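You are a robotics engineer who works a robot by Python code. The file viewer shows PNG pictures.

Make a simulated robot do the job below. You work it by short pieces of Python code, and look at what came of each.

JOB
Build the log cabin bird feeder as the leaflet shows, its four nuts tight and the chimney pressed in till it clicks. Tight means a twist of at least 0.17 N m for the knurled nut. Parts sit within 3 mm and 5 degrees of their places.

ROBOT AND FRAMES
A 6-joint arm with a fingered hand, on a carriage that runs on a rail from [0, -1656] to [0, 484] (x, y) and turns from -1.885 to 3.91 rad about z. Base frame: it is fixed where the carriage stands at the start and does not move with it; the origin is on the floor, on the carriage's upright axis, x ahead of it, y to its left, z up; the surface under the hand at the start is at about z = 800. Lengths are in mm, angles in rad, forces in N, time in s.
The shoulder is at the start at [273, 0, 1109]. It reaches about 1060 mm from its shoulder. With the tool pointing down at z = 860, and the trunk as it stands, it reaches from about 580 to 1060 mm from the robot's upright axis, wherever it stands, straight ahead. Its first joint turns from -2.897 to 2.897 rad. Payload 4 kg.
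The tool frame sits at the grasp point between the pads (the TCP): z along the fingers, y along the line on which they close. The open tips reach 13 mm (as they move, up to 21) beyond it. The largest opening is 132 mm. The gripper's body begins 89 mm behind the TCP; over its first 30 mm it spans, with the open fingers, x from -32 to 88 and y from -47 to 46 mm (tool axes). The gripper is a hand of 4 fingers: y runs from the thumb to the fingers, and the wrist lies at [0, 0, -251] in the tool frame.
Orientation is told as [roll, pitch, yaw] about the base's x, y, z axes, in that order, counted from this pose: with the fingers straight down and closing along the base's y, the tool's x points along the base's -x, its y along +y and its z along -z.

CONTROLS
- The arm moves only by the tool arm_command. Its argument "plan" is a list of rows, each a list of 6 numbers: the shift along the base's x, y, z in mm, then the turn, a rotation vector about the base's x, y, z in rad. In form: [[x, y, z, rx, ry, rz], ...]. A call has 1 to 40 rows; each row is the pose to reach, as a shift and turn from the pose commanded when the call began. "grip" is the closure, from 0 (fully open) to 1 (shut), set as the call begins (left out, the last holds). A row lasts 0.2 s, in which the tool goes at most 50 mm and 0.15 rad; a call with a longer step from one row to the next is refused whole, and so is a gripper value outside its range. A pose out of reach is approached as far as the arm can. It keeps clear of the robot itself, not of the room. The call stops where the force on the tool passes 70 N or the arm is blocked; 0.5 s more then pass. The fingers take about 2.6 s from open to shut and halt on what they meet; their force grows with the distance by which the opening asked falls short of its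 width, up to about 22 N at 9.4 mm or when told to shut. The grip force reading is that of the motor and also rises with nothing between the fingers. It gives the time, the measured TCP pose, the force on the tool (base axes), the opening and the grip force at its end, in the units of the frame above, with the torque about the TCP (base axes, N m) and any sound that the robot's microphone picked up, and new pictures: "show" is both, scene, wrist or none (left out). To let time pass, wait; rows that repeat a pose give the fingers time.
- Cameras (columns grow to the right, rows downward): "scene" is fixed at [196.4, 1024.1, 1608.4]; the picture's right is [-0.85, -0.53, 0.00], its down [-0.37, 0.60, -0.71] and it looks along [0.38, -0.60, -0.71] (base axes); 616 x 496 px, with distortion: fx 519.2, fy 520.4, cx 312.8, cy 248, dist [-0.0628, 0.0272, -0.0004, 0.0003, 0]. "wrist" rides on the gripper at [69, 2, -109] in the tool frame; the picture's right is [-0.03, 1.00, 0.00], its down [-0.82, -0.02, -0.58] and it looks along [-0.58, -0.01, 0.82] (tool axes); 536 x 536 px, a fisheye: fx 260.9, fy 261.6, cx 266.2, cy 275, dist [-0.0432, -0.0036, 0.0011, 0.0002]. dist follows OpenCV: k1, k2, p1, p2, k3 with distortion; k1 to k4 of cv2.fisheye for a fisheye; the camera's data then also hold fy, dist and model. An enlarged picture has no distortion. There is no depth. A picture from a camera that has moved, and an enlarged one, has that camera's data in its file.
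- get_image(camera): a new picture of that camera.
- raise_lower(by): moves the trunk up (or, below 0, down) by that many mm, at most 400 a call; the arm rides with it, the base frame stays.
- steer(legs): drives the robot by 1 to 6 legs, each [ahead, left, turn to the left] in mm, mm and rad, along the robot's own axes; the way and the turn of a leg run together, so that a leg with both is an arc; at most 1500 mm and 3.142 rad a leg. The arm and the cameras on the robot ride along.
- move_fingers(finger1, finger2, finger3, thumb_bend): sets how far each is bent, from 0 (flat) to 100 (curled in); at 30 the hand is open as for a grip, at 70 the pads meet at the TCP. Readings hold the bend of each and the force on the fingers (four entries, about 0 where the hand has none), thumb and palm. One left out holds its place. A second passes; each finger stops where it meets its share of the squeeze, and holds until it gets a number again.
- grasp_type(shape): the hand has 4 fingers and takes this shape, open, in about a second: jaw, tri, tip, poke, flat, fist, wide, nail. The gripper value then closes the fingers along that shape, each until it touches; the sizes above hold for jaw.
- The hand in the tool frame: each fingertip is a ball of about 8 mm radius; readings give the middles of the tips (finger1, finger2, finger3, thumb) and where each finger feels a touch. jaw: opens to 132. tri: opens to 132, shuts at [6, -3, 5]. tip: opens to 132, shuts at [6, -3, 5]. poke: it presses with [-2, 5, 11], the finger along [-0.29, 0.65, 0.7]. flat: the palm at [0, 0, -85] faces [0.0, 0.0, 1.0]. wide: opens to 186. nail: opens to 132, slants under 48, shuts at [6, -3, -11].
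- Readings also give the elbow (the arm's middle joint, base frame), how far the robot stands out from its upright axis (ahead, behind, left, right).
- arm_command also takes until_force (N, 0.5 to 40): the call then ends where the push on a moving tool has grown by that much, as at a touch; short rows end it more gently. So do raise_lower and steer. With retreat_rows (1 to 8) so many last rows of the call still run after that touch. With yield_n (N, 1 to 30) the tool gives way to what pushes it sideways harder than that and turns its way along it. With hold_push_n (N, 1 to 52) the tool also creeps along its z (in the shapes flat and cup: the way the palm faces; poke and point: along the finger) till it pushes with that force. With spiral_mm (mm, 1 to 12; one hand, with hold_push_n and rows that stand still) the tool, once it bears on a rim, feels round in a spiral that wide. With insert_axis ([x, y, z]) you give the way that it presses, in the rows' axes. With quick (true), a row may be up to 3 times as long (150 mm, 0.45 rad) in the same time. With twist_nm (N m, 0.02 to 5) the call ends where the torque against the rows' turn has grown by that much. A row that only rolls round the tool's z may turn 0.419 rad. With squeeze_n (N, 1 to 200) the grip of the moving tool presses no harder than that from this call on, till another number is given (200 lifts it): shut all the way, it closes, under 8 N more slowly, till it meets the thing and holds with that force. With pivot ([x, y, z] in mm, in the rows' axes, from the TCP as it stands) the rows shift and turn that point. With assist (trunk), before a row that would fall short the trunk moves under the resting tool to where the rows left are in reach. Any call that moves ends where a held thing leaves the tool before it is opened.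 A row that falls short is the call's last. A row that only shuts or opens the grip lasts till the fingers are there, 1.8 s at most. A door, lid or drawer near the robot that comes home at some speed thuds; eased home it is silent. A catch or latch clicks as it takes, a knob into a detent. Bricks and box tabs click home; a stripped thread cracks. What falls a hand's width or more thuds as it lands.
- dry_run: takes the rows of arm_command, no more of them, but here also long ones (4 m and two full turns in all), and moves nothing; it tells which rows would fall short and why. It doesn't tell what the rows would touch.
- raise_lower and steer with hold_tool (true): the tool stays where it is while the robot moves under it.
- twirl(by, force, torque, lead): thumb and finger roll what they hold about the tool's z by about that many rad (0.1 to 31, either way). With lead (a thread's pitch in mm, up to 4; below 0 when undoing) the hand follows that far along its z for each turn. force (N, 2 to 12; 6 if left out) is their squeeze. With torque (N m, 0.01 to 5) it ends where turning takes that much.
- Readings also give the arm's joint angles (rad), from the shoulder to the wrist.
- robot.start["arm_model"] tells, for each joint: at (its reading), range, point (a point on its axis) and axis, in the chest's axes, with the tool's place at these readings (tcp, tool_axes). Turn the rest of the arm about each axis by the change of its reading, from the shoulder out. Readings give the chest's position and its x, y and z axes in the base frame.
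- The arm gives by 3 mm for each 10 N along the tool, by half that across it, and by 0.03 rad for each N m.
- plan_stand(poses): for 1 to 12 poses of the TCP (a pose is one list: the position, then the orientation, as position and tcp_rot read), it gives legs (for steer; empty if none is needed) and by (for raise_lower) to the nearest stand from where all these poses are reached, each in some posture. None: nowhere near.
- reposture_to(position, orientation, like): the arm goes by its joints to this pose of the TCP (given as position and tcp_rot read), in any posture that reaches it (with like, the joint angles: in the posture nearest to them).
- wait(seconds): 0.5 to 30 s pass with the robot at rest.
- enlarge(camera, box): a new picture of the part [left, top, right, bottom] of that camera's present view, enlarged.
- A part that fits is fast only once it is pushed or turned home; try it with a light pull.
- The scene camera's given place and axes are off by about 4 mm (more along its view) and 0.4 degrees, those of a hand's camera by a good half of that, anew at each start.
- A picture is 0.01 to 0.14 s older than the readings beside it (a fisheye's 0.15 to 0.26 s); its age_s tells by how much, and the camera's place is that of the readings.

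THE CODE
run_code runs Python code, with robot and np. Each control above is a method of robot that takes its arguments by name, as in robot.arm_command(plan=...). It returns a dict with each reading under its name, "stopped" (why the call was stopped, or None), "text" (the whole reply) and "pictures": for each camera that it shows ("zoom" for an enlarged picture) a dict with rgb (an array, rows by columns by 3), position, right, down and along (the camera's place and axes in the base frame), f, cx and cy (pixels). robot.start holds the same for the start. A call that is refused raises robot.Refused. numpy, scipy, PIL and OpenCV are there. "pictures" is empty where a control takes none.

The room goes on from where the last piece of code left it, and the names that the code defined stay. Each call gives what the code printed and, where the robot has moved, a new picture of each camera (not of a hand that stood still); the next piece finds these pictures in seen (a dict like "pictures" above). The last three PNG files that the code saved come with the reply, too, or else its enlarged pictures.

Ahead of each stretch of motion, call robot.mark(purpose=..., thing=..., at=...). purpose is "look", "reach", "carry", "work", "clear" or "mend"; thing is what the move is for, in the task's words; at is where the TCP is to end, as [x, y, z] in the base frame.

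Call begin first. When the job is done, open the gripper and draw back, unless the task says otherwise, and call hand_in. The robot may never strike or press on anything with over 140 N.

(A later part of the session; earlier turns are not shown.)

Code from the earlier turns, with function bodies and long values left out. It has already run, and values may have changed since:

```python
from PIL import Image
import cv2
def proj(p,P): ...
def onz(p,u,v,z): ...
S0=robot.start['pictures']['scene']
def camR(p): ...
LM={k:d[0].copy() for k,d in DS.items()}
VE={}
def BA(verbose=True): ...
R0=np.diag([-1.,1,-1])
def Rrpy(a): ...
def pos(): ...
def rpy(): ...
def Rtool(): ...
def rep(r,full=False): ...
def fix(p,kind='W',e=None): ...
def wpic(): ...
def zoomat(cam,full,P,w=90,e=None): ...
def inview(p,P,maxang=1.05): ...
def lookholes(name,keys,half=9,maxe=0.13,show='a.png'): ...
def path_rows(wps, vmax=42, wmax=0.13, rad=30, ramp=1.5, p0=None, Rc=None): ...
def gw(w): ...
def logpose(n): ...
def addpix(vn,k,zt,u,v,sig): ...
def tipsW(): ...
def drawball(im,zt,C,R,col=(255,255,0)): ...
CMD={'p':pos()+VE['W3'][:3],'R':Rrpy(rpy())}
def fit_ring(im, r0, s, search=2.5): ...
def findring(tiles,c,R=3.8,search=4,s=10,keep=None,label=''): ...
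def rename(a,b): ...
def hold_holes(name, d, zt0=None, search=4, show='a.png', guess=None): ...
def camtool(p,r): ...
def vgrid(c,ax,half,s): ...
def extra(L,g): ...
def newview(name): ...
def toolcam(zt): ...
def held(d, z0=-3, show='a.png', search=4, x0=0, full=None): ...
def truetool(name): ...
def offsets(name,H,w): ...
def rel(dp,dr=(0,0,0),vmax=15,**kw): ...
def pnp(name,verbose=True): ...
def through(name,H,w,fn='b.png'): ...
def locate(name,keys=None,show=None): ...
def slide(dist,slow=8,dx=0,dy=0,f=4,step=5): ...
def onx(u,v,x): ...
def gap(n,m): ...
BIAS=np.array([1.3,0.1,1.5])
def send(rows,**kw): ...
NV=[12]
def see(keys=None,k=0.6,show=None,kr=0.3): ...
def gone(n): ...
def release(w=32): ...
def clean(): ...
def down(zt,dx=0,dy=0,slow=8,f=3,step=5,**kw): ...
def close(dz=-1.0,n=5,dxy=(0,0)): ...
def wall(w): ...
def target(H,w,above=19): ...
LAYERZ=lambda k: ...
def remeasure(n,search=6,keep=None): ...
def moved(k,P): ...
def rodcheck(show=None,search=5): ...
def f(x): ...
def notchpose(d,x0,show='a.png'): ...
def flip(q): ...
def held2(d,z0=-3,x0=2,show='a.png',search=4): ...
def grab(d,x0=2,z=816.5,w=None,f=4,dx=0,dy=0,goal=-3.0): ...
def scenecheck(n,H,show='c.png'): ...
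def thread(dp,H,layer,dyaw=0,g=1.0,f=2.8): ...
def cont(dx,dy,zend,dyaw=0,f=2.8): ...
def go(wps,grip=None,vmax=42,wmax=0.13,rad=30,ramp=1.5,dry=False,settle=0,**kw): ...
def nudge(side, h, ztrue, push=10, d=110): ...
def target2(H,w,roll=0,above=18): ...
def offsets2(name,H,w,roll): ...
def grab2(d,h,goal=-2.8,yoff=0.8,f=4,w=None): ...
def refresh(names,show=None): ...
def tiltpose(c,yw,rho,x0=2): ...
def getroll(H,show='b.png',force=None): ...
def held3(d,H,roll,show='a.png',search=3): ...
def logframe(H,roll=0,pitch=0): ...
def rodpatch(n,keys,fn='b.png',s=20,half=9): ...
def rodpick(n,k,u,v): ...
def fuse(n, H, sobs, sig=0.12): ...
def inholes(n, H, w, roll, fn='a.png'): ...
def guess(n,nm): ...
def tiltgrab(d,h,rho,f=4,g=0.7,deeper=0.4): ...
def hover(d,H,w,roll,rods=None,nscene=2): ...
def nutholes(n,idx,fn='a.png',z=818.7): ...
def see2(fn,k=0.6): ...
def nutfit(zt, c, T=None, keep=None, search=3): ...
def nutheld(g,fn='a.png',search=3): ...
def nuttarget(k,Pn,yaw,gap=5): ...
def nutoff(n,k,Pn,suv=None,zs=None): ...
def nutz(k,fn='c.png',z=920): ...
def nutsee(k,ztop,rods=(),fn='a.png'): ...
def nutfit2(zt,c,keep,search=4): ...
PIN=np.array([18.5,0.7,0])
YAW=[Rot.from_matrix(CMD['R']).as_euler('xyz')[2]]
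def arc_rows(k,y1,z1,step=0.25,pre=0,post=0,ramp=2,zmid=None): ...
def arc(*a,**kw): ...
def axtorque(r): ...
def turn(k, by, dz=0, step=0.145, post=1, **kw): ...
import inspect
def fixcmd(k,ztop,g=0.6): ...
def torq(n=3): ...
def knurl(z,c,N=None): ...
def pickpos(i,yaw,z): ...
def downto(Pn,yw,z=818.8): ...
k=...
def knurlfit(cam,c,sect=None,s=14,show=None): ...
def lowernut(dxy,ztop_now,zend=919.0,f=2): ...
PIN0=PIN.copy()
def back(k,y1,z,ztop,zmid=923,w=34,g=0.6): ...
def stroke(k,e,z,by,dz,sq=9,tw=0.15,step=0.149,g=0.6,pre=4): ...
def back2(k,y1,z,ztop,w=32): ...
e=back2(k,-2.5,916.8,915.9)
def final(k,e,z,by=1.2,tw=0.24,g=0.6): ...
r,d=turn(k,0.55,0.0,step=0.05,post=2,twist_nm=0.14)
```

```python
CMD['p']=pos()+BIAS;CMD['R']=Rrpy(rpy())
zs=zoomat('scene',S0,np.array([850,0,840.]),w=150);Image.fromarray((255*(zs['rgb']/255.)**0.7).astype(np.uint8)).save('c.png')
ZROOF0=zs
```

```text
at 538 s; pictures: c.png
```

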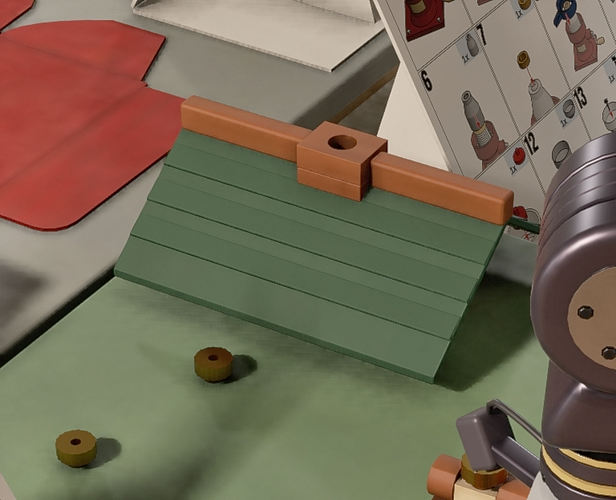

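```python
print(onz(zs,114,275,804),onz(zs,434,382,804))
srcp=inspect.getsource(path_rows).replace("lv=Rot.from_matrix(Rn@Rc.T).as_rotvec()","l1=Rot.from_matrix(Rn@Rc.T).as_rotvec();l2=l1*(1-2*np.pi/max(np.linalg.norm(l1),1e-9));lv=l1 if np.linalg.norm(l1-lv)<=np.linalg.norm(l2-lv) else l2")
exec(srcp,globals())
i=3;yw=0.15;Pk=pickpos(i,yw,818.8)
wps=[(np.r_[CMD['p'][:2],960],None),([640,260,975],-1.9),(np.r_[Pk[:2]+[-20,10],905],0.0),(Pk+[0,0,45],yw),(Pk+[0,0,18],yw)]
rows=path_rows(wps,42,0.145,30,1.5,CMD['p'],CMD['R']);print(len(rows),np.round(rows[::4],2))
print(robot.dry_run(plan=rows.tolist())['text'])
```

```text
[980.20569632  44.80186542 804.        ] [732.22213491  36.58506505 804.        ]
28 [[   0.      0.     14.7     0.      0.      0.  ]
 [  58.71  -38.55   48.43    0.     -0.      0.52]
 [ 123.66  -81.19   53.89    0.     -0.      1.1 ]
 [ 188.62 -123.91   54.31    0.     -0.01    1.68]
 [ 253.63 -166.9    33.88    0.     -0.01    2.26]
 [ 318.65 -209.9    12.58    0.01   -0.      2.84]
 [ 383.88 -252.83  -11.17    0.01   -0.      3.41]]
every row is in reach
fingertips at the last pose, as now bent (base frame): [[853.0, 122.0, 830.0], [890.0, 116.0, 831.0], [891.0, 107.0, 831.0], [856.0, 89.0, 831.0]]
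at 538 s; pictures: scene, wrist
```

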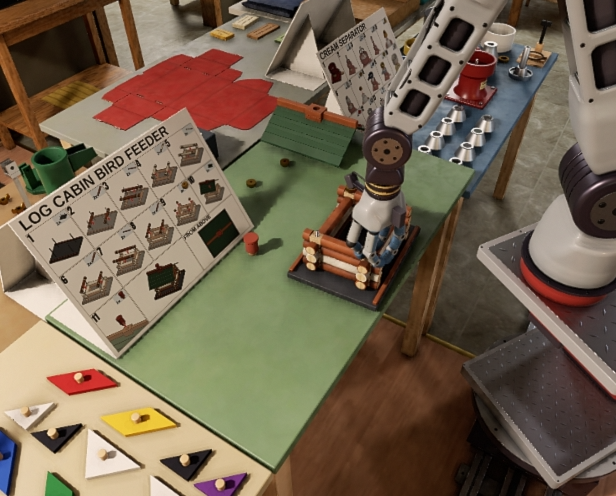

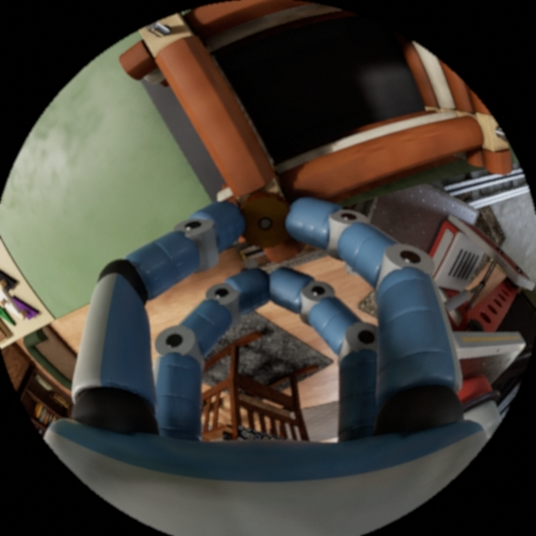

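```python
robot.mark(purpose="clear",thing="knurled nut on the near left rod",at=[462,377,960])
release(34)
robot.mark(purpose="reach",thing="third knurled nut",at=Pk.tolist())
go(wps,wmax=0.145,settle=3)
Pn=nutheld([18.5,0.7,pos()[2]+1.5-818.7],search=4)
```

```text
t 539.4 p [460.2, 377.2, 915.1] rot [-0.001, -0.005, 2.787] F [0.4, -0.6, 0.4] M [0.0, -0.01, 0.02] w 33.3 gf 0.0   []
t 545.6 p [873.0, 107.3, 834.7] rot [0.004, -0.001, 0.141] F [0.1, -0.1, 0.5] M [0.02, -0.02, -0.02] w 33.8 gf 0.1   []
nut top in tool [17.9  0.9 17.5] 0.71
at 546 s; pictures: scene, wrist, a.png
```

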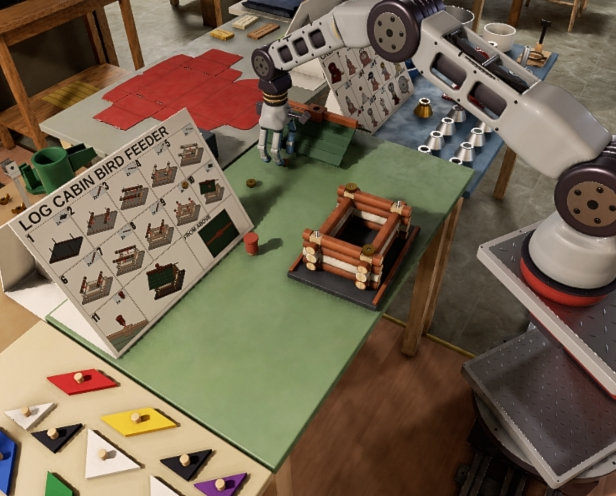

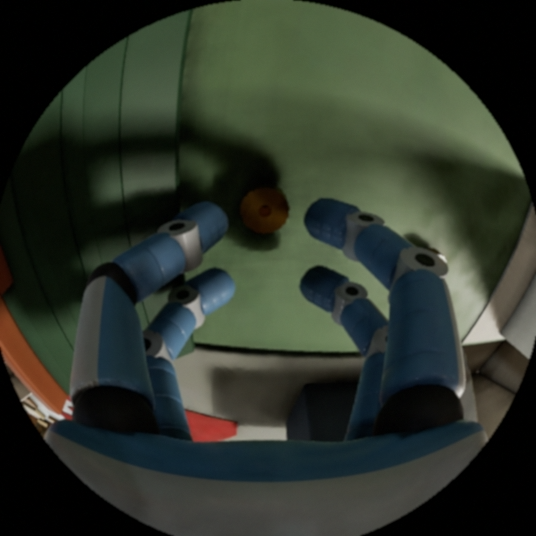

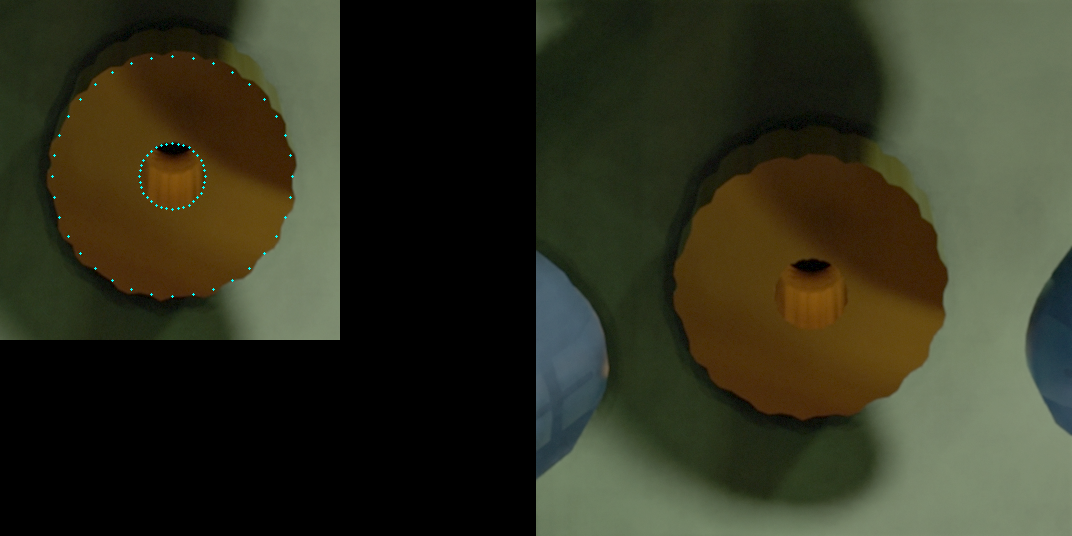

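```python
CMD['p']=pos()+BIAS;CMD['R']=Rrpy(rpy())
downto(Pn,0.141)
Pn=nutheld([18.5,0.7,pos()[2]+1.5-818.7],fn='b.png')
ok=abs(Pn[0]-18.3)<1.2 and abs(Pn[1]-0.7)<2.5
if ok:
    r=send([[0]*6]*7,grip=1.0,squeeze_n=7);print(r['finger forces'],r['touch'])
    Pn=nutheld(Pn,fn='b.png')
    if min(r['finger forces'][0],r['finger forces'][4])>3 and abs(Pn[0]-18.3)<1.6:
        k='rodNR_t';yw=1.28;T=LM[k]+[0,0,7+14]-Rrpy([0,0,yw])@R0@Pn
        robot.mark(purpose="carry",thing="third knurled nut",at=T.tolist())
        go([(CMD['p']+[0,0,60],None),([730,170,975],0.6),(T+[0,0,35],yw),(T,yw)],settle=3,rad=40)
        YAW[0]=yw;Pn=nutheld(Pn)
        n='W%d'%NV[0];NV[0]+=1;newview(n);VE[n]=np.zeros(6);fuse(n,None,[])
        rodpatch(n,['rodFL_t','rodNL_t','rodFR_t']);zs=nutz(k)
```

```text
nut at [856.5 105.8 818.7] shift [  0.6   0.4 -17.4]
t 547.1 p [873.8, 108.5, 818.1] rot [-0.003, -0.005, 0.143] F [-0.9, 0.3, -0.2] M [0.0, 0.0, -0.02] w 33.8 gf 0.2   []
nut top in tool [18.5  1.   0.9] 0.76
t 549.3 p [873.8, 108.5, 818.0] rot [-0.003, -0.005, 0.143] F [0.0, -1.0, -0.9] M [0.0, -0.04, -0.02] w 13.2 gf 6.9   []
[5.5, 0.0, 0.1, 0.0, 5.4, 0.0] [[18.2, 11.7, 4.9], None, None, [18.5, -10.5, 5.2]]
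nut top in tool [18.3  1.6  0.9] 0.75
t 552.8 p [495.3, 228.1, 936.9] rot [-0.004, 0.001, 1.28] F [0.4, -1.2, -1.0] M [0.04, 0.01, -0.03] w 13.2 gf 7.2   []
nut top in tool [18.5  1.4  0.9] 0.77
fuse 0 [-0.2378  0.6762  0.7371  0.0002 -0.0001  0.0008  0.    ] sd [0.65 0.75 0.77] max res 1.0
at 553 s; pictures: scene, wrist, a.png, b.png, c.png
```

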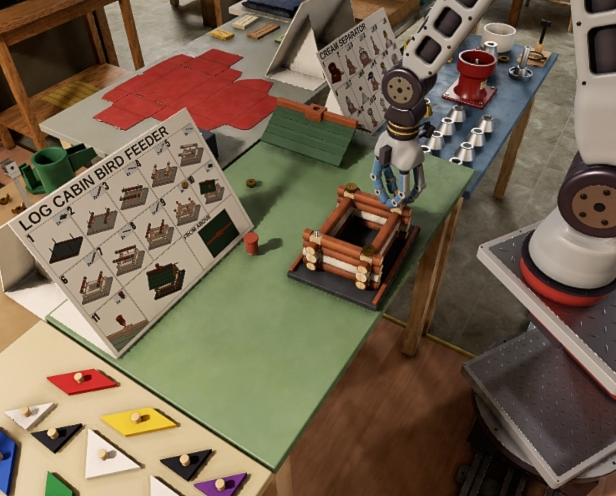

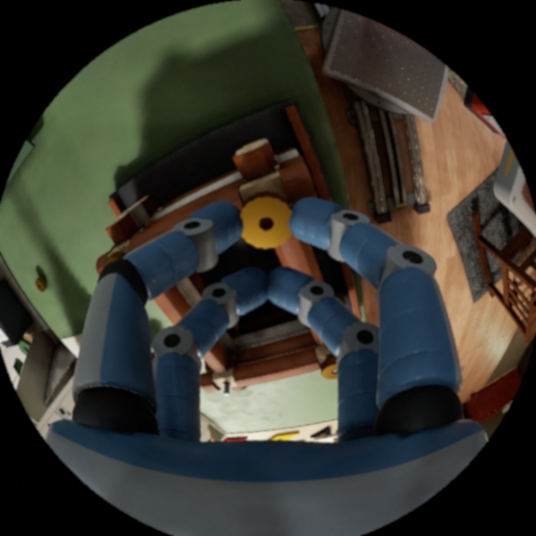

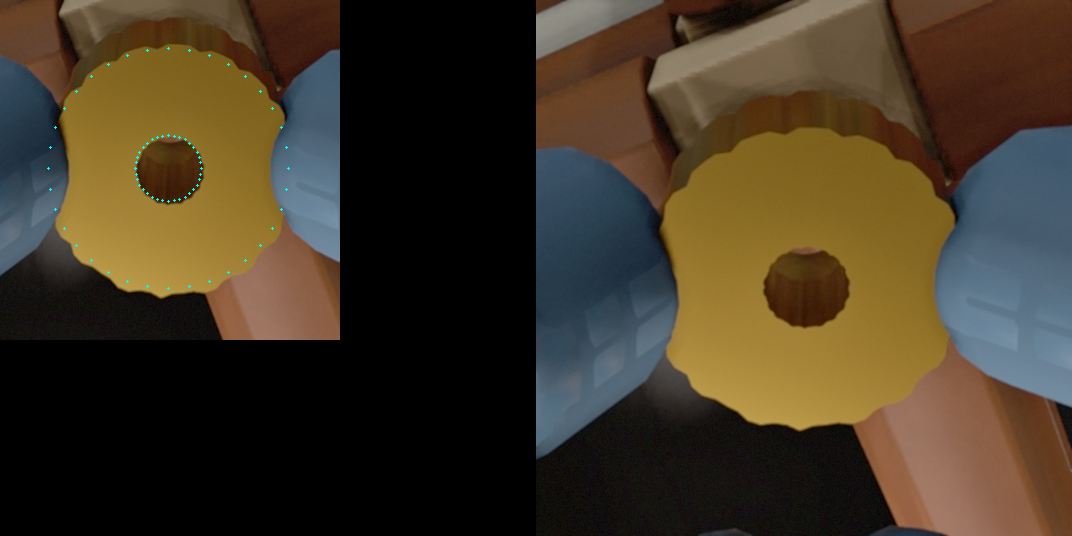

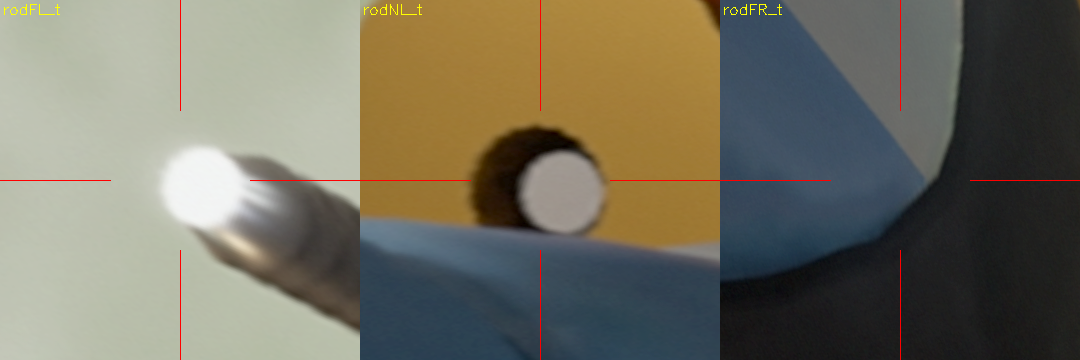

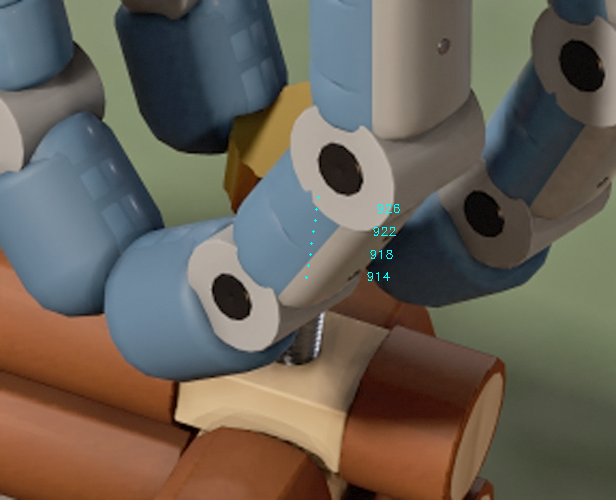

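```python
rodpick(n,'rodFL_t',201,186);rodpick(n,'rodNL_t',201,192)
off=nutoff(n,k,Pn)
p,Rw=truetool(n);im=(255*(zs['rgb']/255.)**0.7).astype(np.uint8).copy()
for dz in (0,9):
    for a in np.linspace(0,2*np.pi,72,endpoint=False):
        u,v=proj(zs,p+Rw@(Pn+[12.4*np.cos(a),12.4*np.sin(a),dz]));cv2.circle(im,(int(round(u)),int(round(v))),1,(255,0,0),-1)
Image.fromarray(cv2.resize(im[40:290,180:460],None,fx=2.5,fy=2.5,interpolation=cv2.INTER_CUBIC)).save('c.png')
```

```text
fuse 2 [ 0.2179  1.7027  0.7098  0.0003 -0.0001  0.0008  0.    ] sd [0.31 0.49 0.36] max res 1.9
true [497.3  228.56 937.64] true-cmd [0.14 0.59 0.21] rpy [-0.0038  0.0011  1.2782] rod - nut bottom [-0.3  -0.31 -5.22]
at 553 s; pictures: c.png
```

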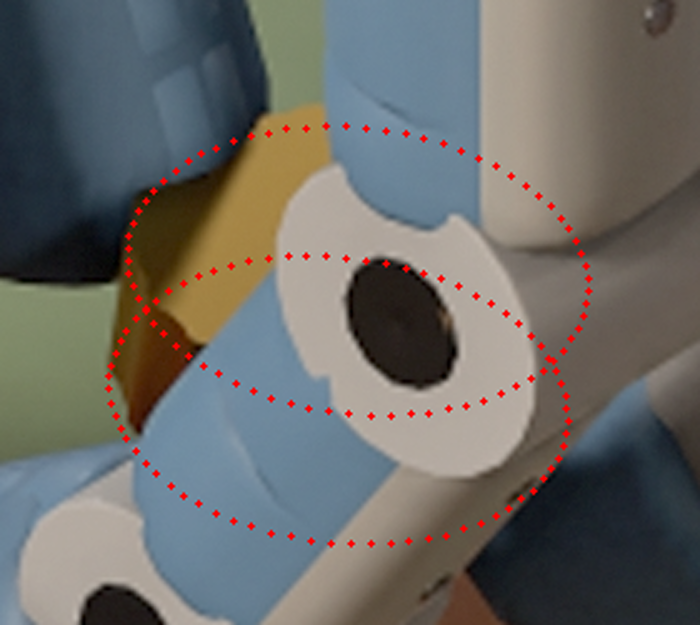

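```python
zt0=937.8;z0=pos()[2]
r=lowernut([-0.15,0.0],zt0,zend=920.0);print('nut top about',zt0+pos()[2]-z0)
Pn=nutheld(Pn);zs=nutz(k)
```

```text
t 555.6 p [495.3, 228.8, 919.4] rot [-0.004, 0.001, 1.28] F [-0.6, -1.4, -1.6] M [-0.01, -0.03, 0.03] w 12.3 gf 7.1 STOP stopped in row 10: the force on the tool changed by as much as was asked; the commanded pose now lies on the row's line, as far along as the tool got []
nut top about 920.2999999999998
nut top in tool [19.1  1.2  0.9] 0.77
at 556 s; pictures: scene, wrist, a.png, c.png
```

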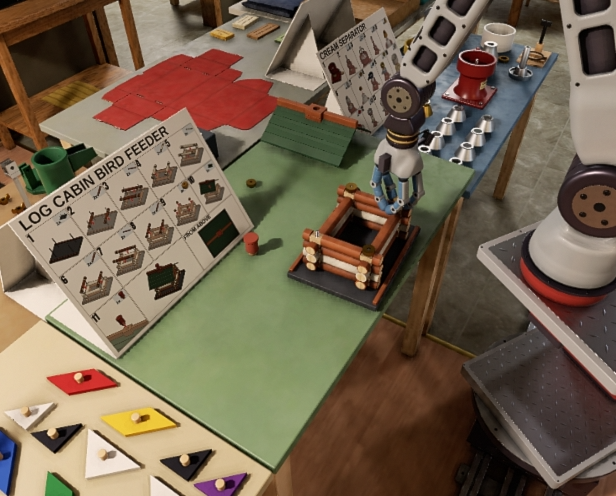

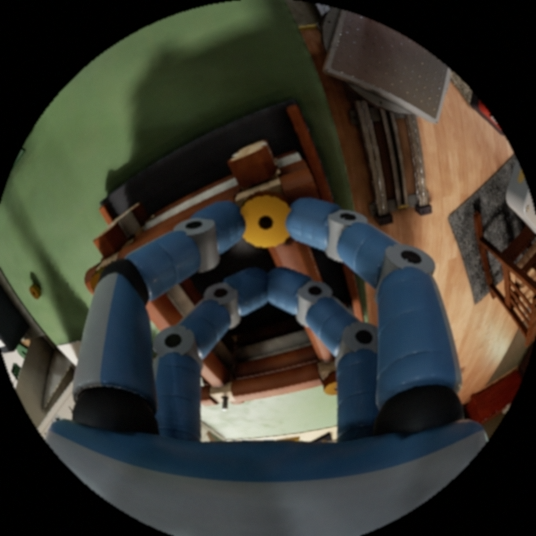

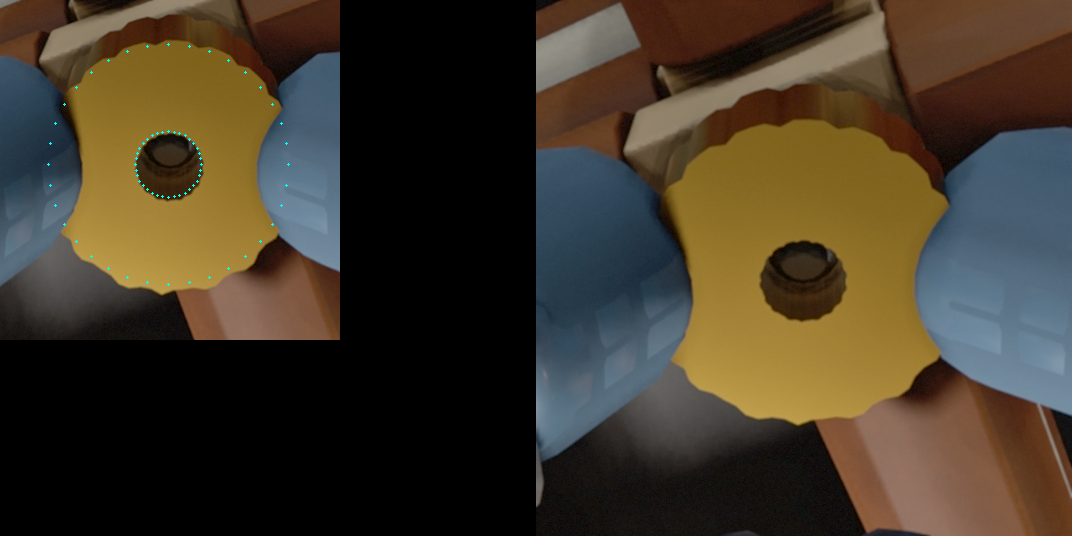

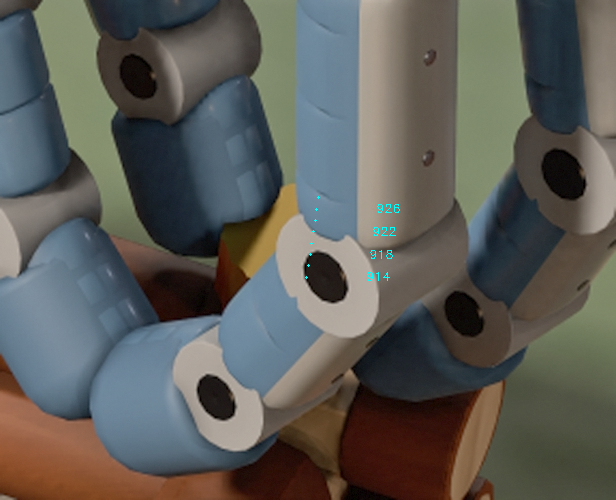

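```python
robot.mark(purpose="work",thing="knurled nut on the near right rod",at=[484,228,919])
PIN[:]=[18.9,1.1,0]
r,d=turn(k,5.62,-1.2,step=0.149,twist_nm=0.15)
PIN[:]=PIN0
zs=nutz(k)
```

```text
t 563.8 p [482.4, 227.6, 917.6] rot [0.0, 0.005, 1.946] F [0.2, -2.5, 0.4] M [-0.02, 0.01, 0.03] w 10.5 gf 7.1   []
   turned 5.62 yaw -4.34 axis torque 0.041 meanF None ff [5.7, 0.0, 0.0, 0.0, 5.2, 0.0] touch [[17.5, 11.2, 5.0], None, None, [18.3, -10.8, 4.9]]
at 564 s; pictures: scene, wrist, c.png
```

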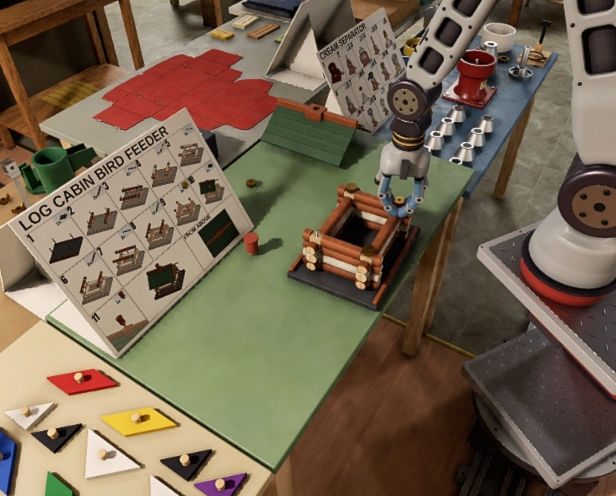

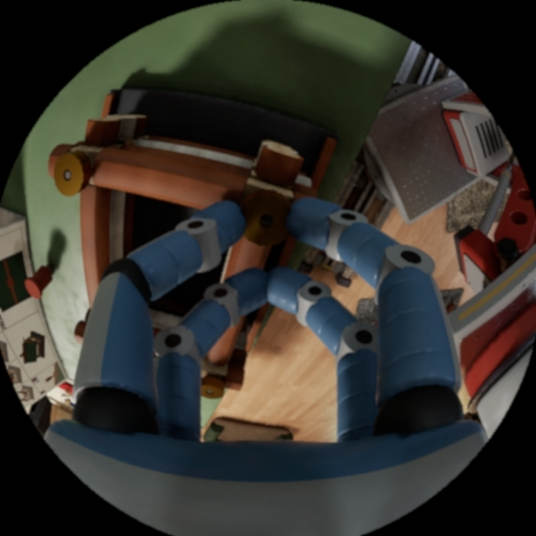

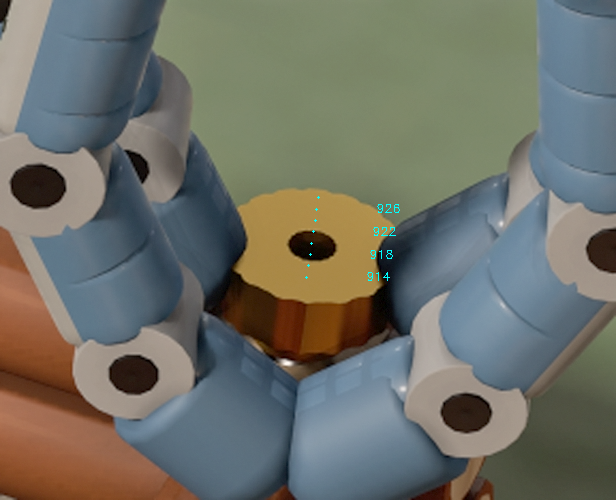

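```python
e=back(k,1.28,920.0,919.5)
r,d=stroke(k,e,919.8,5.62,-0.6,pre=5)
if not r['stopped']:
    e=back(k,1.28,919.8,918.6)
    r,d=stroke(k,e,919.4,5.62,-0.4,pre=5)
zs=nutz(k)
```

```text
t 570.3 p [496.6, 228.2, 918.2] rot [-0.005, 0.002, 1.278] F [0.3, -0.9, 0.0] M [0.0, 0.01, -0.01] w 33.8 gf 0.1   []
   yaw 1.28 ff [0.1, 0.0, 0.1, 0.1, 0.0, 0.0] touch None
fuse 0 [-0.0669  0.1371  0.3869 -0.0004 -0.0003  0.0001  0.    ] sd [0.64 0.64 0.68] max res 0.6
fuse 1 [-0.3552  1.3393  0.7556 -0.0002 -0.0002  0.0001  0.    ] sd [0.18 0.31 0.67] max res 1.5
true-cmd [ 1.32  0.96 -0.31] nut axis in tool [19.8   1.65  0.2 ]
t 572.5 p [494.9, 228.4, 916.9] rot [-0.005, 0.0, 1.276] F [-1.3, -0.5, -0.1] M [0.02, -0.01, -0.01] w 14.5 gf 9.5   []
   yaw 1.28 ff [7.9, 0.0, 0.0, 0.0, 6.8, 0.1] touch [[18.8, 10.9, 5.2], None, None, [18.3, -12.0, 4.5]]
t 581.0 p [481.7, 227.4, 918.1] rot [-0.005, -0.002, 1.942] F [-0.2, -1.5, -0.8] M [0.02, -0.03, 0.04] w 12.7 gf 9.0   []
   turned 5.62 yaw -4.34 axis torque 0.053 meanF None ff [8.2, 0.0, 0.0, 0.1, 8.1, 0.1] touch [[17.9, 10.7, 5.0], None, None, [18.0, -12.5, 5.2]]
t 587.6 p [495.2, 228.1, 918.3] rot [-0.005, 0.004, 1.282] F [0.9, -0.3, -0.2] M [0.02, -0.01, -0.02] w 33.5 gf 0.0   []
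   yaw 1.28 ff [0.1, 0.0, 0.0, 0.0, 0.0, 0.1] touch None
fuse 0 [-0.4259  0.3038  0.2453 -0.0003  0.0003  0.0003  0.    ] sd [0.69 0.66 0.65] max res 0.5
fuse 1 [-0.5687  1.3756  0.5774 -0.0002  0.0003  0.0003  0.    ] sd [0.19 0.3  0.64] max res 1.5
true-cmd [0.43 0.56 0.09] nut axis in tool [19.15  0.99  1.34]
t 589.8 p [494.8, 227.2, 918.0] rot [-0.005, 0.002, 1.28] F [0.6, -1.3, 0.3] M [0.01, 0.01, -0.02] w 11.0 gf 8.7   []
   yaw 1.28 ff [8.2, 0.0, 0.1, 0.1, 9.2, 0.0] touch [[19.6, 12.3, 4.8], None, None, [17.5, -11.8, 5.4]]
t 598.2 p [482.8, 226.4, 918.1] rot [-0.005, 0.0, 1.95] F [1.2, 0.0, -0.1] M [0.01, 0.02, 0.01] w 11.7 gf 8.9   []
   turned 5.62 yaw -4.34 axis torque -0.011 meanF None ff [8.9, 0.0, 0.0, 0.0, 8.8, 0.1] touch [[18.9, 12.1, 6.2], None, None, [17.7, -12.2, 5.0]]
at 598 s; pictures: scene, wrist, a.png, c.png
```

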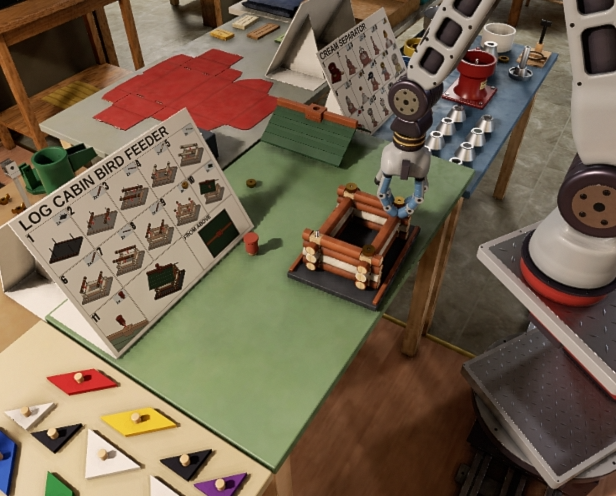

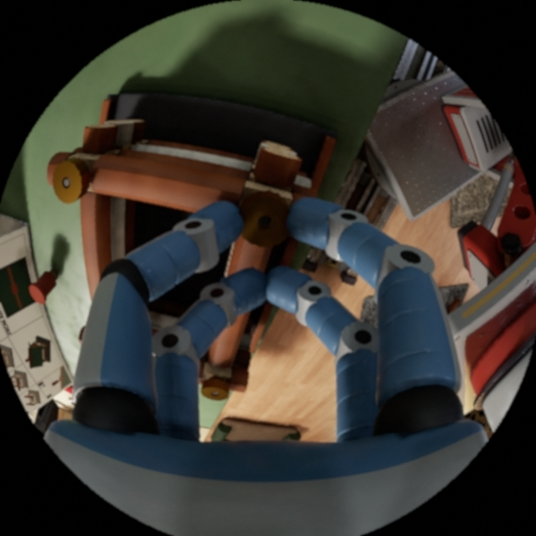

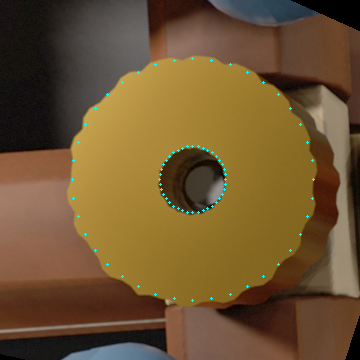

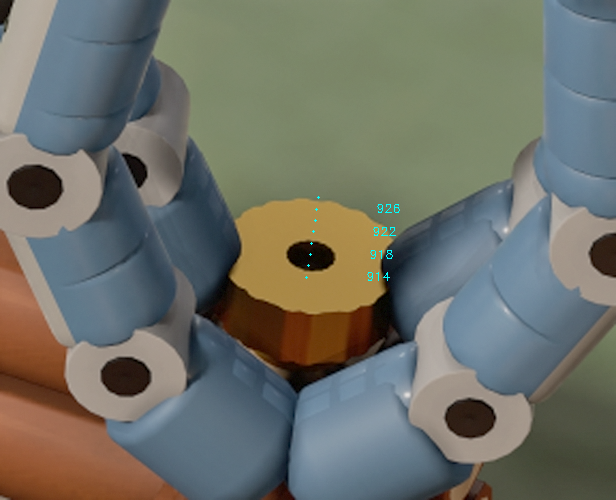

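```python
e=back(k,1.28,919.6,917.75)
r,d=stroke(k,e,919.1,5.62,-0.3,pre=5)
if not r['stopped']:
    e=back(k,1.28,919.4,916.85)
    r,d=stroke(k,e,918.7,5.62,-0.3,sq=12,pre=5,tw=0.18)
zs=nutz(k)
```

```text
t 604.8 p [495.6, 227.3, 917.5] rot [-0.006, 0.003, 1.282] F [0.0, 0.3, -0.2] M [0.0, 0.03, 0.01] w 34.2 gf 0.0   []
   yaw 1.28 ff [0.0, 0.1, 0.1, 0.1, 0.0, 0.0] touch None
fuse 0 [ 0.6059 -0.1114 -0.4474  0.0001  0.0002  0.0001  0.    ] sd [0.73 0.64 0.69] max res 0.7
fuse 1 [ 0.8822  0.9173 -0.021   0.0002  0.0001  0.0001  0.    ] sd [0.19 0.31 0.68] max res 1.3
true-cmd [0.22 0.13 0.28] nut axis in tool [18.68  0.92  2.18]
t 607.0 p [494.1, 226.8, 918.0] rot [-0.006, 0.003, 1.282] F [1.4, -0.1, 0.5] M [0.02, -0.03, 0.0] w 12.5 gf 8.6   []
   yaw 1.28 ff [7.0, 0.0, 0.1, 0.1, 8.5, 0.0] touch [[18.7, 12.3, 4.6], None, None, [17.5, -11.5, 4.6]]
t 615.5 p [482.7, 227.1, 916.8] rot [-0.009, 0.004, 1.942] F [0.6, -0.1, 0.0] M [0.02, 0.02, 0.04] w 12.0 gf 9.2   []
   turned 5.62 yaw -4.34 axis torque 0.03 meanF None ff [8.2, 0.1, 0.0, 0.0, 8.4, 0.0] touch [[17.8, 11.6, 6.1], None, None, [17.2, -11.6, 5.4]]
t 622.1 p [494.5, 228.3, 918.6] rot [-0.004, 0.004, 1.282] F [0.5, 0.5, 0.1] M [0.03, -0.02, 0.03] w 35.2 gf 0.0   []
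   yaw 1.28 ff [0.0, 0.0, 0.0, 0.0, 0.1, 0.1] touch None
fuse 0 [ 0.3458  0.5475  0.886  -0.0002  0.0006  0.0004  0.    ] sd [0.67 0.72 0.83] max res 1.0
fuse 1 [ 0.9317  0.7827  1.1389 -0.0002  0.0005  0.0004  0.    ] sd [0.2  0.33 0.74] max res 1.3
true-cmd [-0.3  -0.33  0.07] nut axis in tool [18.09  0.54  2.67]
t 624.3 p [494.4, 228.4, 918.4] rot [-0.006, 0.003, 1.279] F [-0.1, 1.5, 0.0] M [0.0, -0.01, -0.02] w 14.7 gf 12.0   []
   yaw 1.28 ff [10.6, 0.0, 0.1, 0.0, 9.9, 0.0] touch [[19.3, 11.3, 4.6], None, None, [17.5, -13.5, 3.9]]
t 633.6 p [482.1, 227.8, 916.5] rot [-0.004, 0.003, 1.946] F [-1.9, -1.6, -0.2] M [-0.02, 0.0, 0.1] w 11.4 gf 11.8   []
   turned 5.62 yaw -4.34 axis torque 0.143 meanF None ff [12.1, 0.1, 0.0, 0.0, 9.5, 0.0] touch [[17.8, 11.0, 3.5], None, None, [17.6, -13.5, 3.9]]
at 634 s; pictures: scene, wrist, a.png, c.png
```

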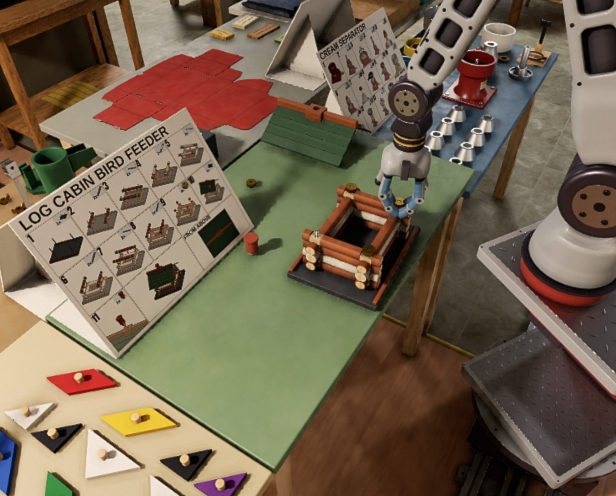

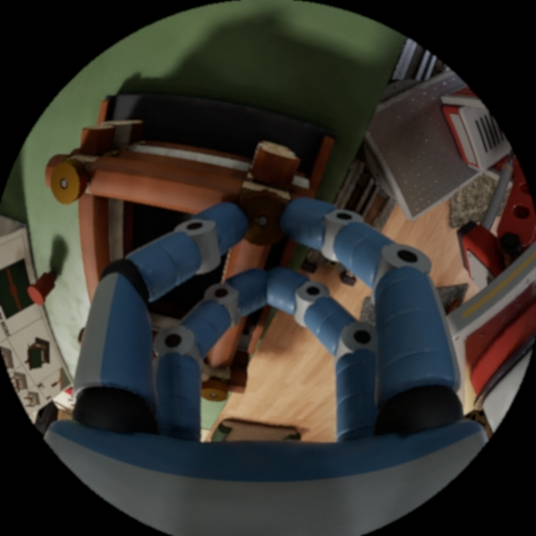

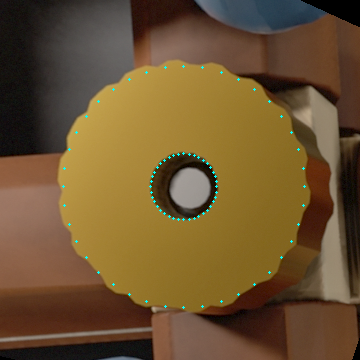

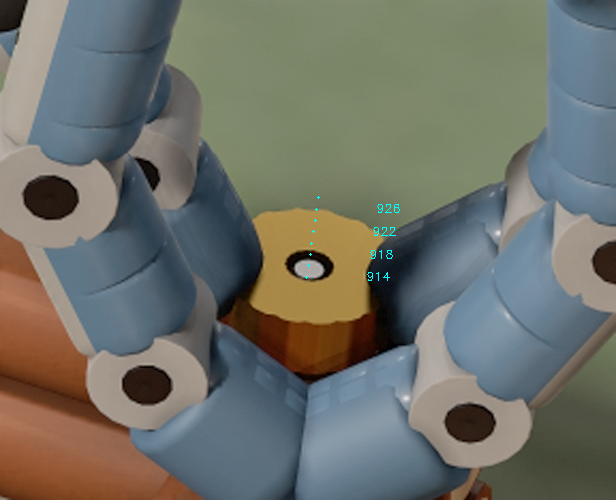

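```python
e=back(k,-2.35,917.0,916.0,zmid=920.5,w=32)
```

```text
t 637.8 p [475.2, 198.2, 914.9] rot [-0.003, 0.004, -2.348] F [0.7, 0.5, -0.2] M [-0.01, 0.01, 0.0] w 31.8 gf 0.2   []
   yaw -2.35 ff [0.1, 0.1, 0.1, 0.1, 0.1, 0.0] touch None
fuse 0 [ 0.526  -0.2048  0.094  -0.0006 -0.0005 -0.0007  0.    ] sd [0.71 0.65 0.64] max res 1.0
fuse 1 [-0.2652  0.1524  0.1745 -0.0006 -0.0004 -0.0007  0.    ] sd [0.24 0.24 0.6 ] max res 1.5
true-cmd [-1.71  0.64 -0.61] nut axis in tool [19.24  2.44  0.46]
at 638 s; pictures: scene, wrist, a.png
```

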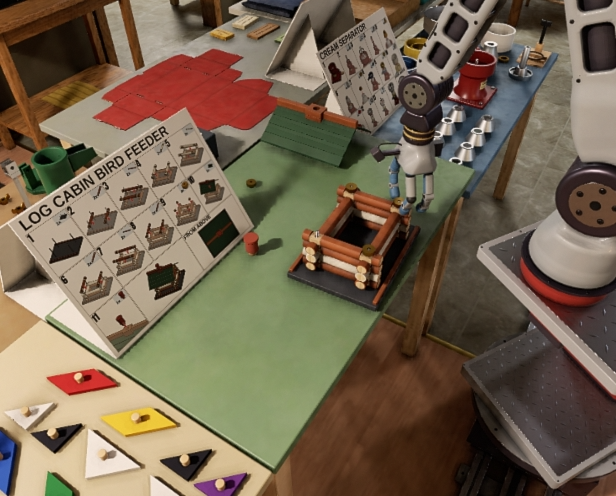

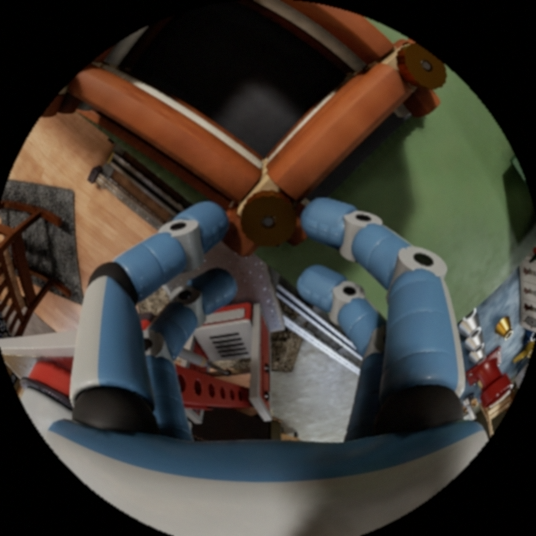

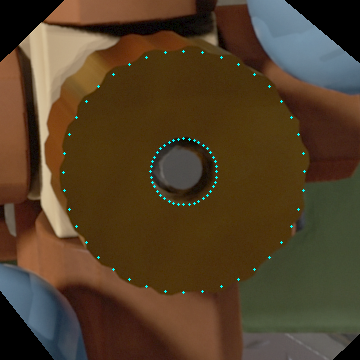

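```python
r=final(k,e,917.0,by=1.5,tw=0.28,g=0.7)
```

```text
t 639.8 p [475.5, 196.5, 915.3] rot [-0.003, 0.003, -2.35] F [-0.5, -2.3, -0.3] M [0.0, 0.04, -0.04] w 13.2 gf 21.5   []
   yaw -2.35 ff [18.9, 0.0, 0.0, 0.0, 18.6, 0.0] touch [[19.8, 12.6, 3.3], None, None, [18.5, -11.8, 3.9]]
start torque -0.038 [-0.41, -0.53, 0.01]
t 645.2 p [471.9, 209.7, 914.9] rot [-0.006, 0.004, -3.092] F [-0.1, -0.8, 1.3] M [-0.02, -0.01, 0.18] w 12.9 gf 21.9 STOP stopped in row 15: the torque grew by the amount asked; the commanded pose is now the measured one []
   turned 0.742 yaw -3.092 axis torque 0.195 meanF None ff [20.9, 0.0, 0.0, 0.0, 20.3, 0.0] touch [[18.3, 13.2, 3.4], None, None, [19.1, -10.6, 4.2]]
[0.0, -0.02, 0.18] [0.1, -0.42, -0.13] 0.188 [20.8, 0.1, 0.0, 0.0, 20.4, 0.0] [472.0, 209.7, 914.9]
[0.0, -0.02, 0.16] [-0.1, -0.63, 0.07] 0.172 [20.9, 0.0, 0.0, 0.0, 20.4, 0.0] [472.0, 209.7, 914.9]
mean 0.17971870754173147
[[18.0, 17.0, 4.8], [-18.1, 4.1, 4.3], [-17.4, -4.7, 4.0], [16.7, -16.0, 4.0]] []
at 646 s; pictures: scene, wrist
```

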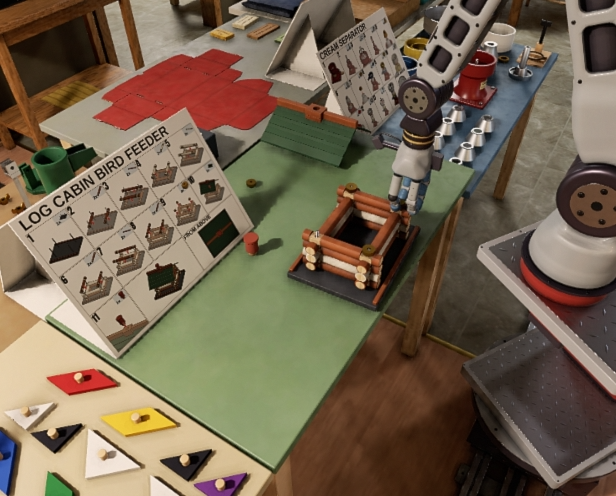

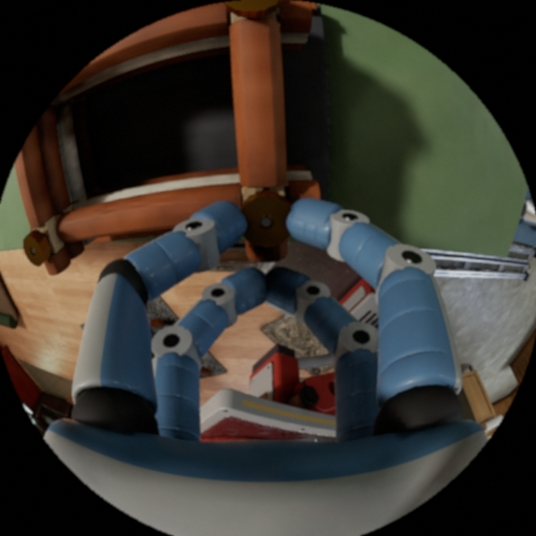

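```python
r,d=turn(k,0.55,0.0,step=0.05,post=2,twist_nm=0.14);torq(2);print(r['fingertips'],[l for l in r['text'].split('\n') if 'sound' in l or 'crack' in l or 'hear' in l]);rodcheck()
```

```text
t 647.7 p [470.4, 211.5, 915.2] rot [-0.002, 0.007, 3.062] F [0.2, 0.6, 0.0] M [0.0, -0.02, 0.24] w 13.0 gf 21.8 STOP stopped in row 4: the torque grew by the amount asked; the commanded pose is now the measured one []
   turned 0.129 yaw -3.221 axis torque 0.229 meanF None ff [21.7, 0.1, 0.0, 0.0, 21.7, 0.1] touch [[18.2, 12.5, 4.8], None, None, [18.6, -11.5, 3.9]]
[0.02, 0.02, 0.25] [-0.03, 0.59, -0.1] 0.239 [21.8, 0.0, 0.0, 0.0, 21.8, 0.0] [470.4, 211.6, 915.2]
[-0.01, -0.01, 0.23] [0.42, 0.12, 0.04] 0.227 [21.8, 0.1, 0.1, 0.0, 21.6, 0.0] [470.4, 211.6, 915.2]
mean 0.23305031817960906
[[18.0, 17.0, 4.8], [-18.1, 4.1, 4.3], [-17.4, -4.7, 4.0], [16.7, -16.0, 4.0]] []
rods {'NL': ([0.8, -2.7], 0.35), 'FL': ([-0.1, 0.1], 0.98), 'NR': ([4.8, 0.0], 0.46), 'FR': ([0.8, -2.7], 0.35)}
at 649 s; pictures: scene, wrist, 1645_zoom.png, 1646_zoom.png, 1647_zoom.png
```

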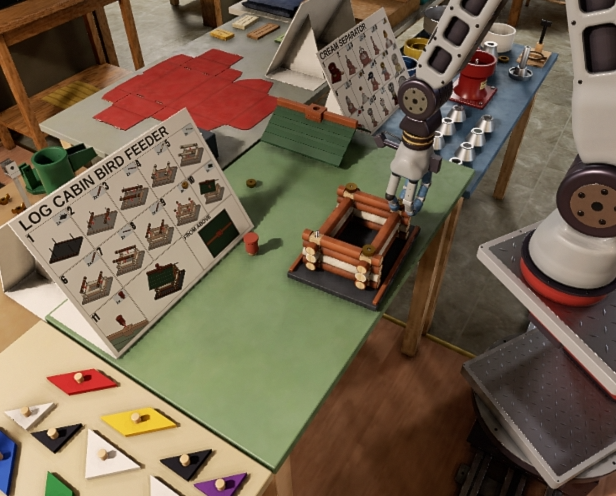

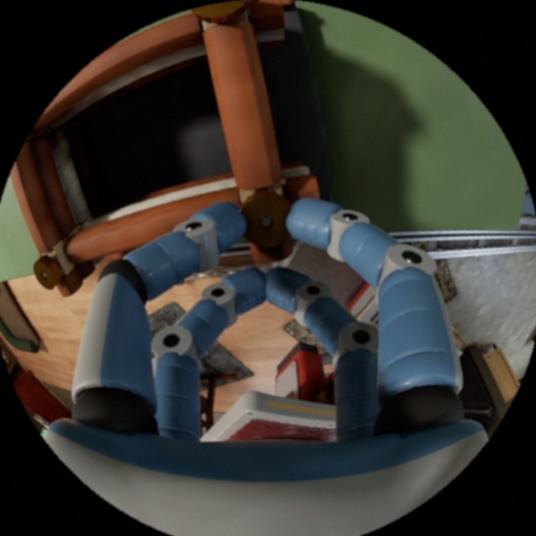

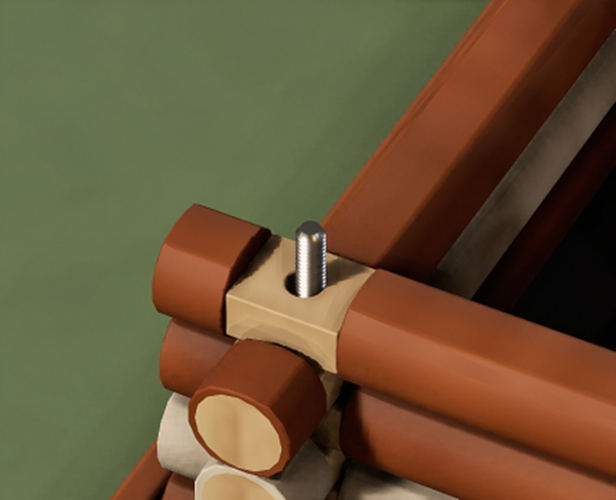

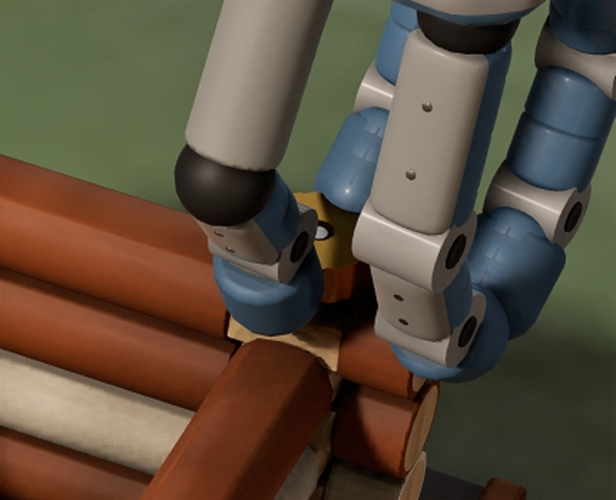

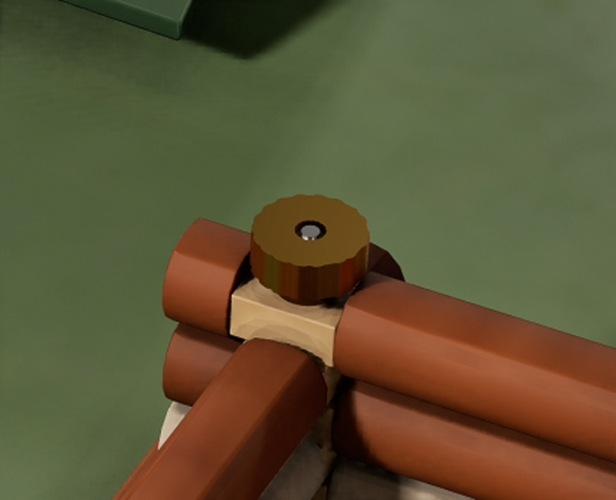

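```python
r,d=turn(k,0.15,0.0,step=0.05,post=1);torq(2);print(r['fingertips'],[l for l in r['text'].split('\n') if 'sound' in l or 'crack' in l or 'hear' in l])
```

```text
t 650.3 p [472.2, 213.4, 914.6] rot [0.0, 0.006, 2.913] F [-0.5, 2.0, 0.3] M [0.04, 0.0, 0.34] w 13.5 gf 21.7   []
   turned 0.15 yaw -3.371 axis torque 0.307 meanF None ff [22.6, 0.1, 0.1, 0.1, 23.7, 0.1] touch [[17.8, 12.7, 3.9], None, None, [18.6, -11.9, 4.5]]
[0.01, 0.01, 0.37] [-0.43, 1.3, 0.23] 0.349 [22.6, 0.1, 0.1, 0.0, 23.9, 0.0] [472.2, 213.4, 914.6]
[-0.03, 0.02, 0.35] [-0.39, 1.41, -0.01] 0.327 [22.6, 0.0, 0.0, 0.0, 23.8, 0.0] [472.2, 213.4, 914.6]
mean 0.337798292613667
[[18.0, 17.0, 4.8], [-18.1, 4.1, 4.3], [-17.4, -4.7, 4.0], [16.7, -16.0, 4.0]] []
at 651 s; pictures: scene, wrist
```

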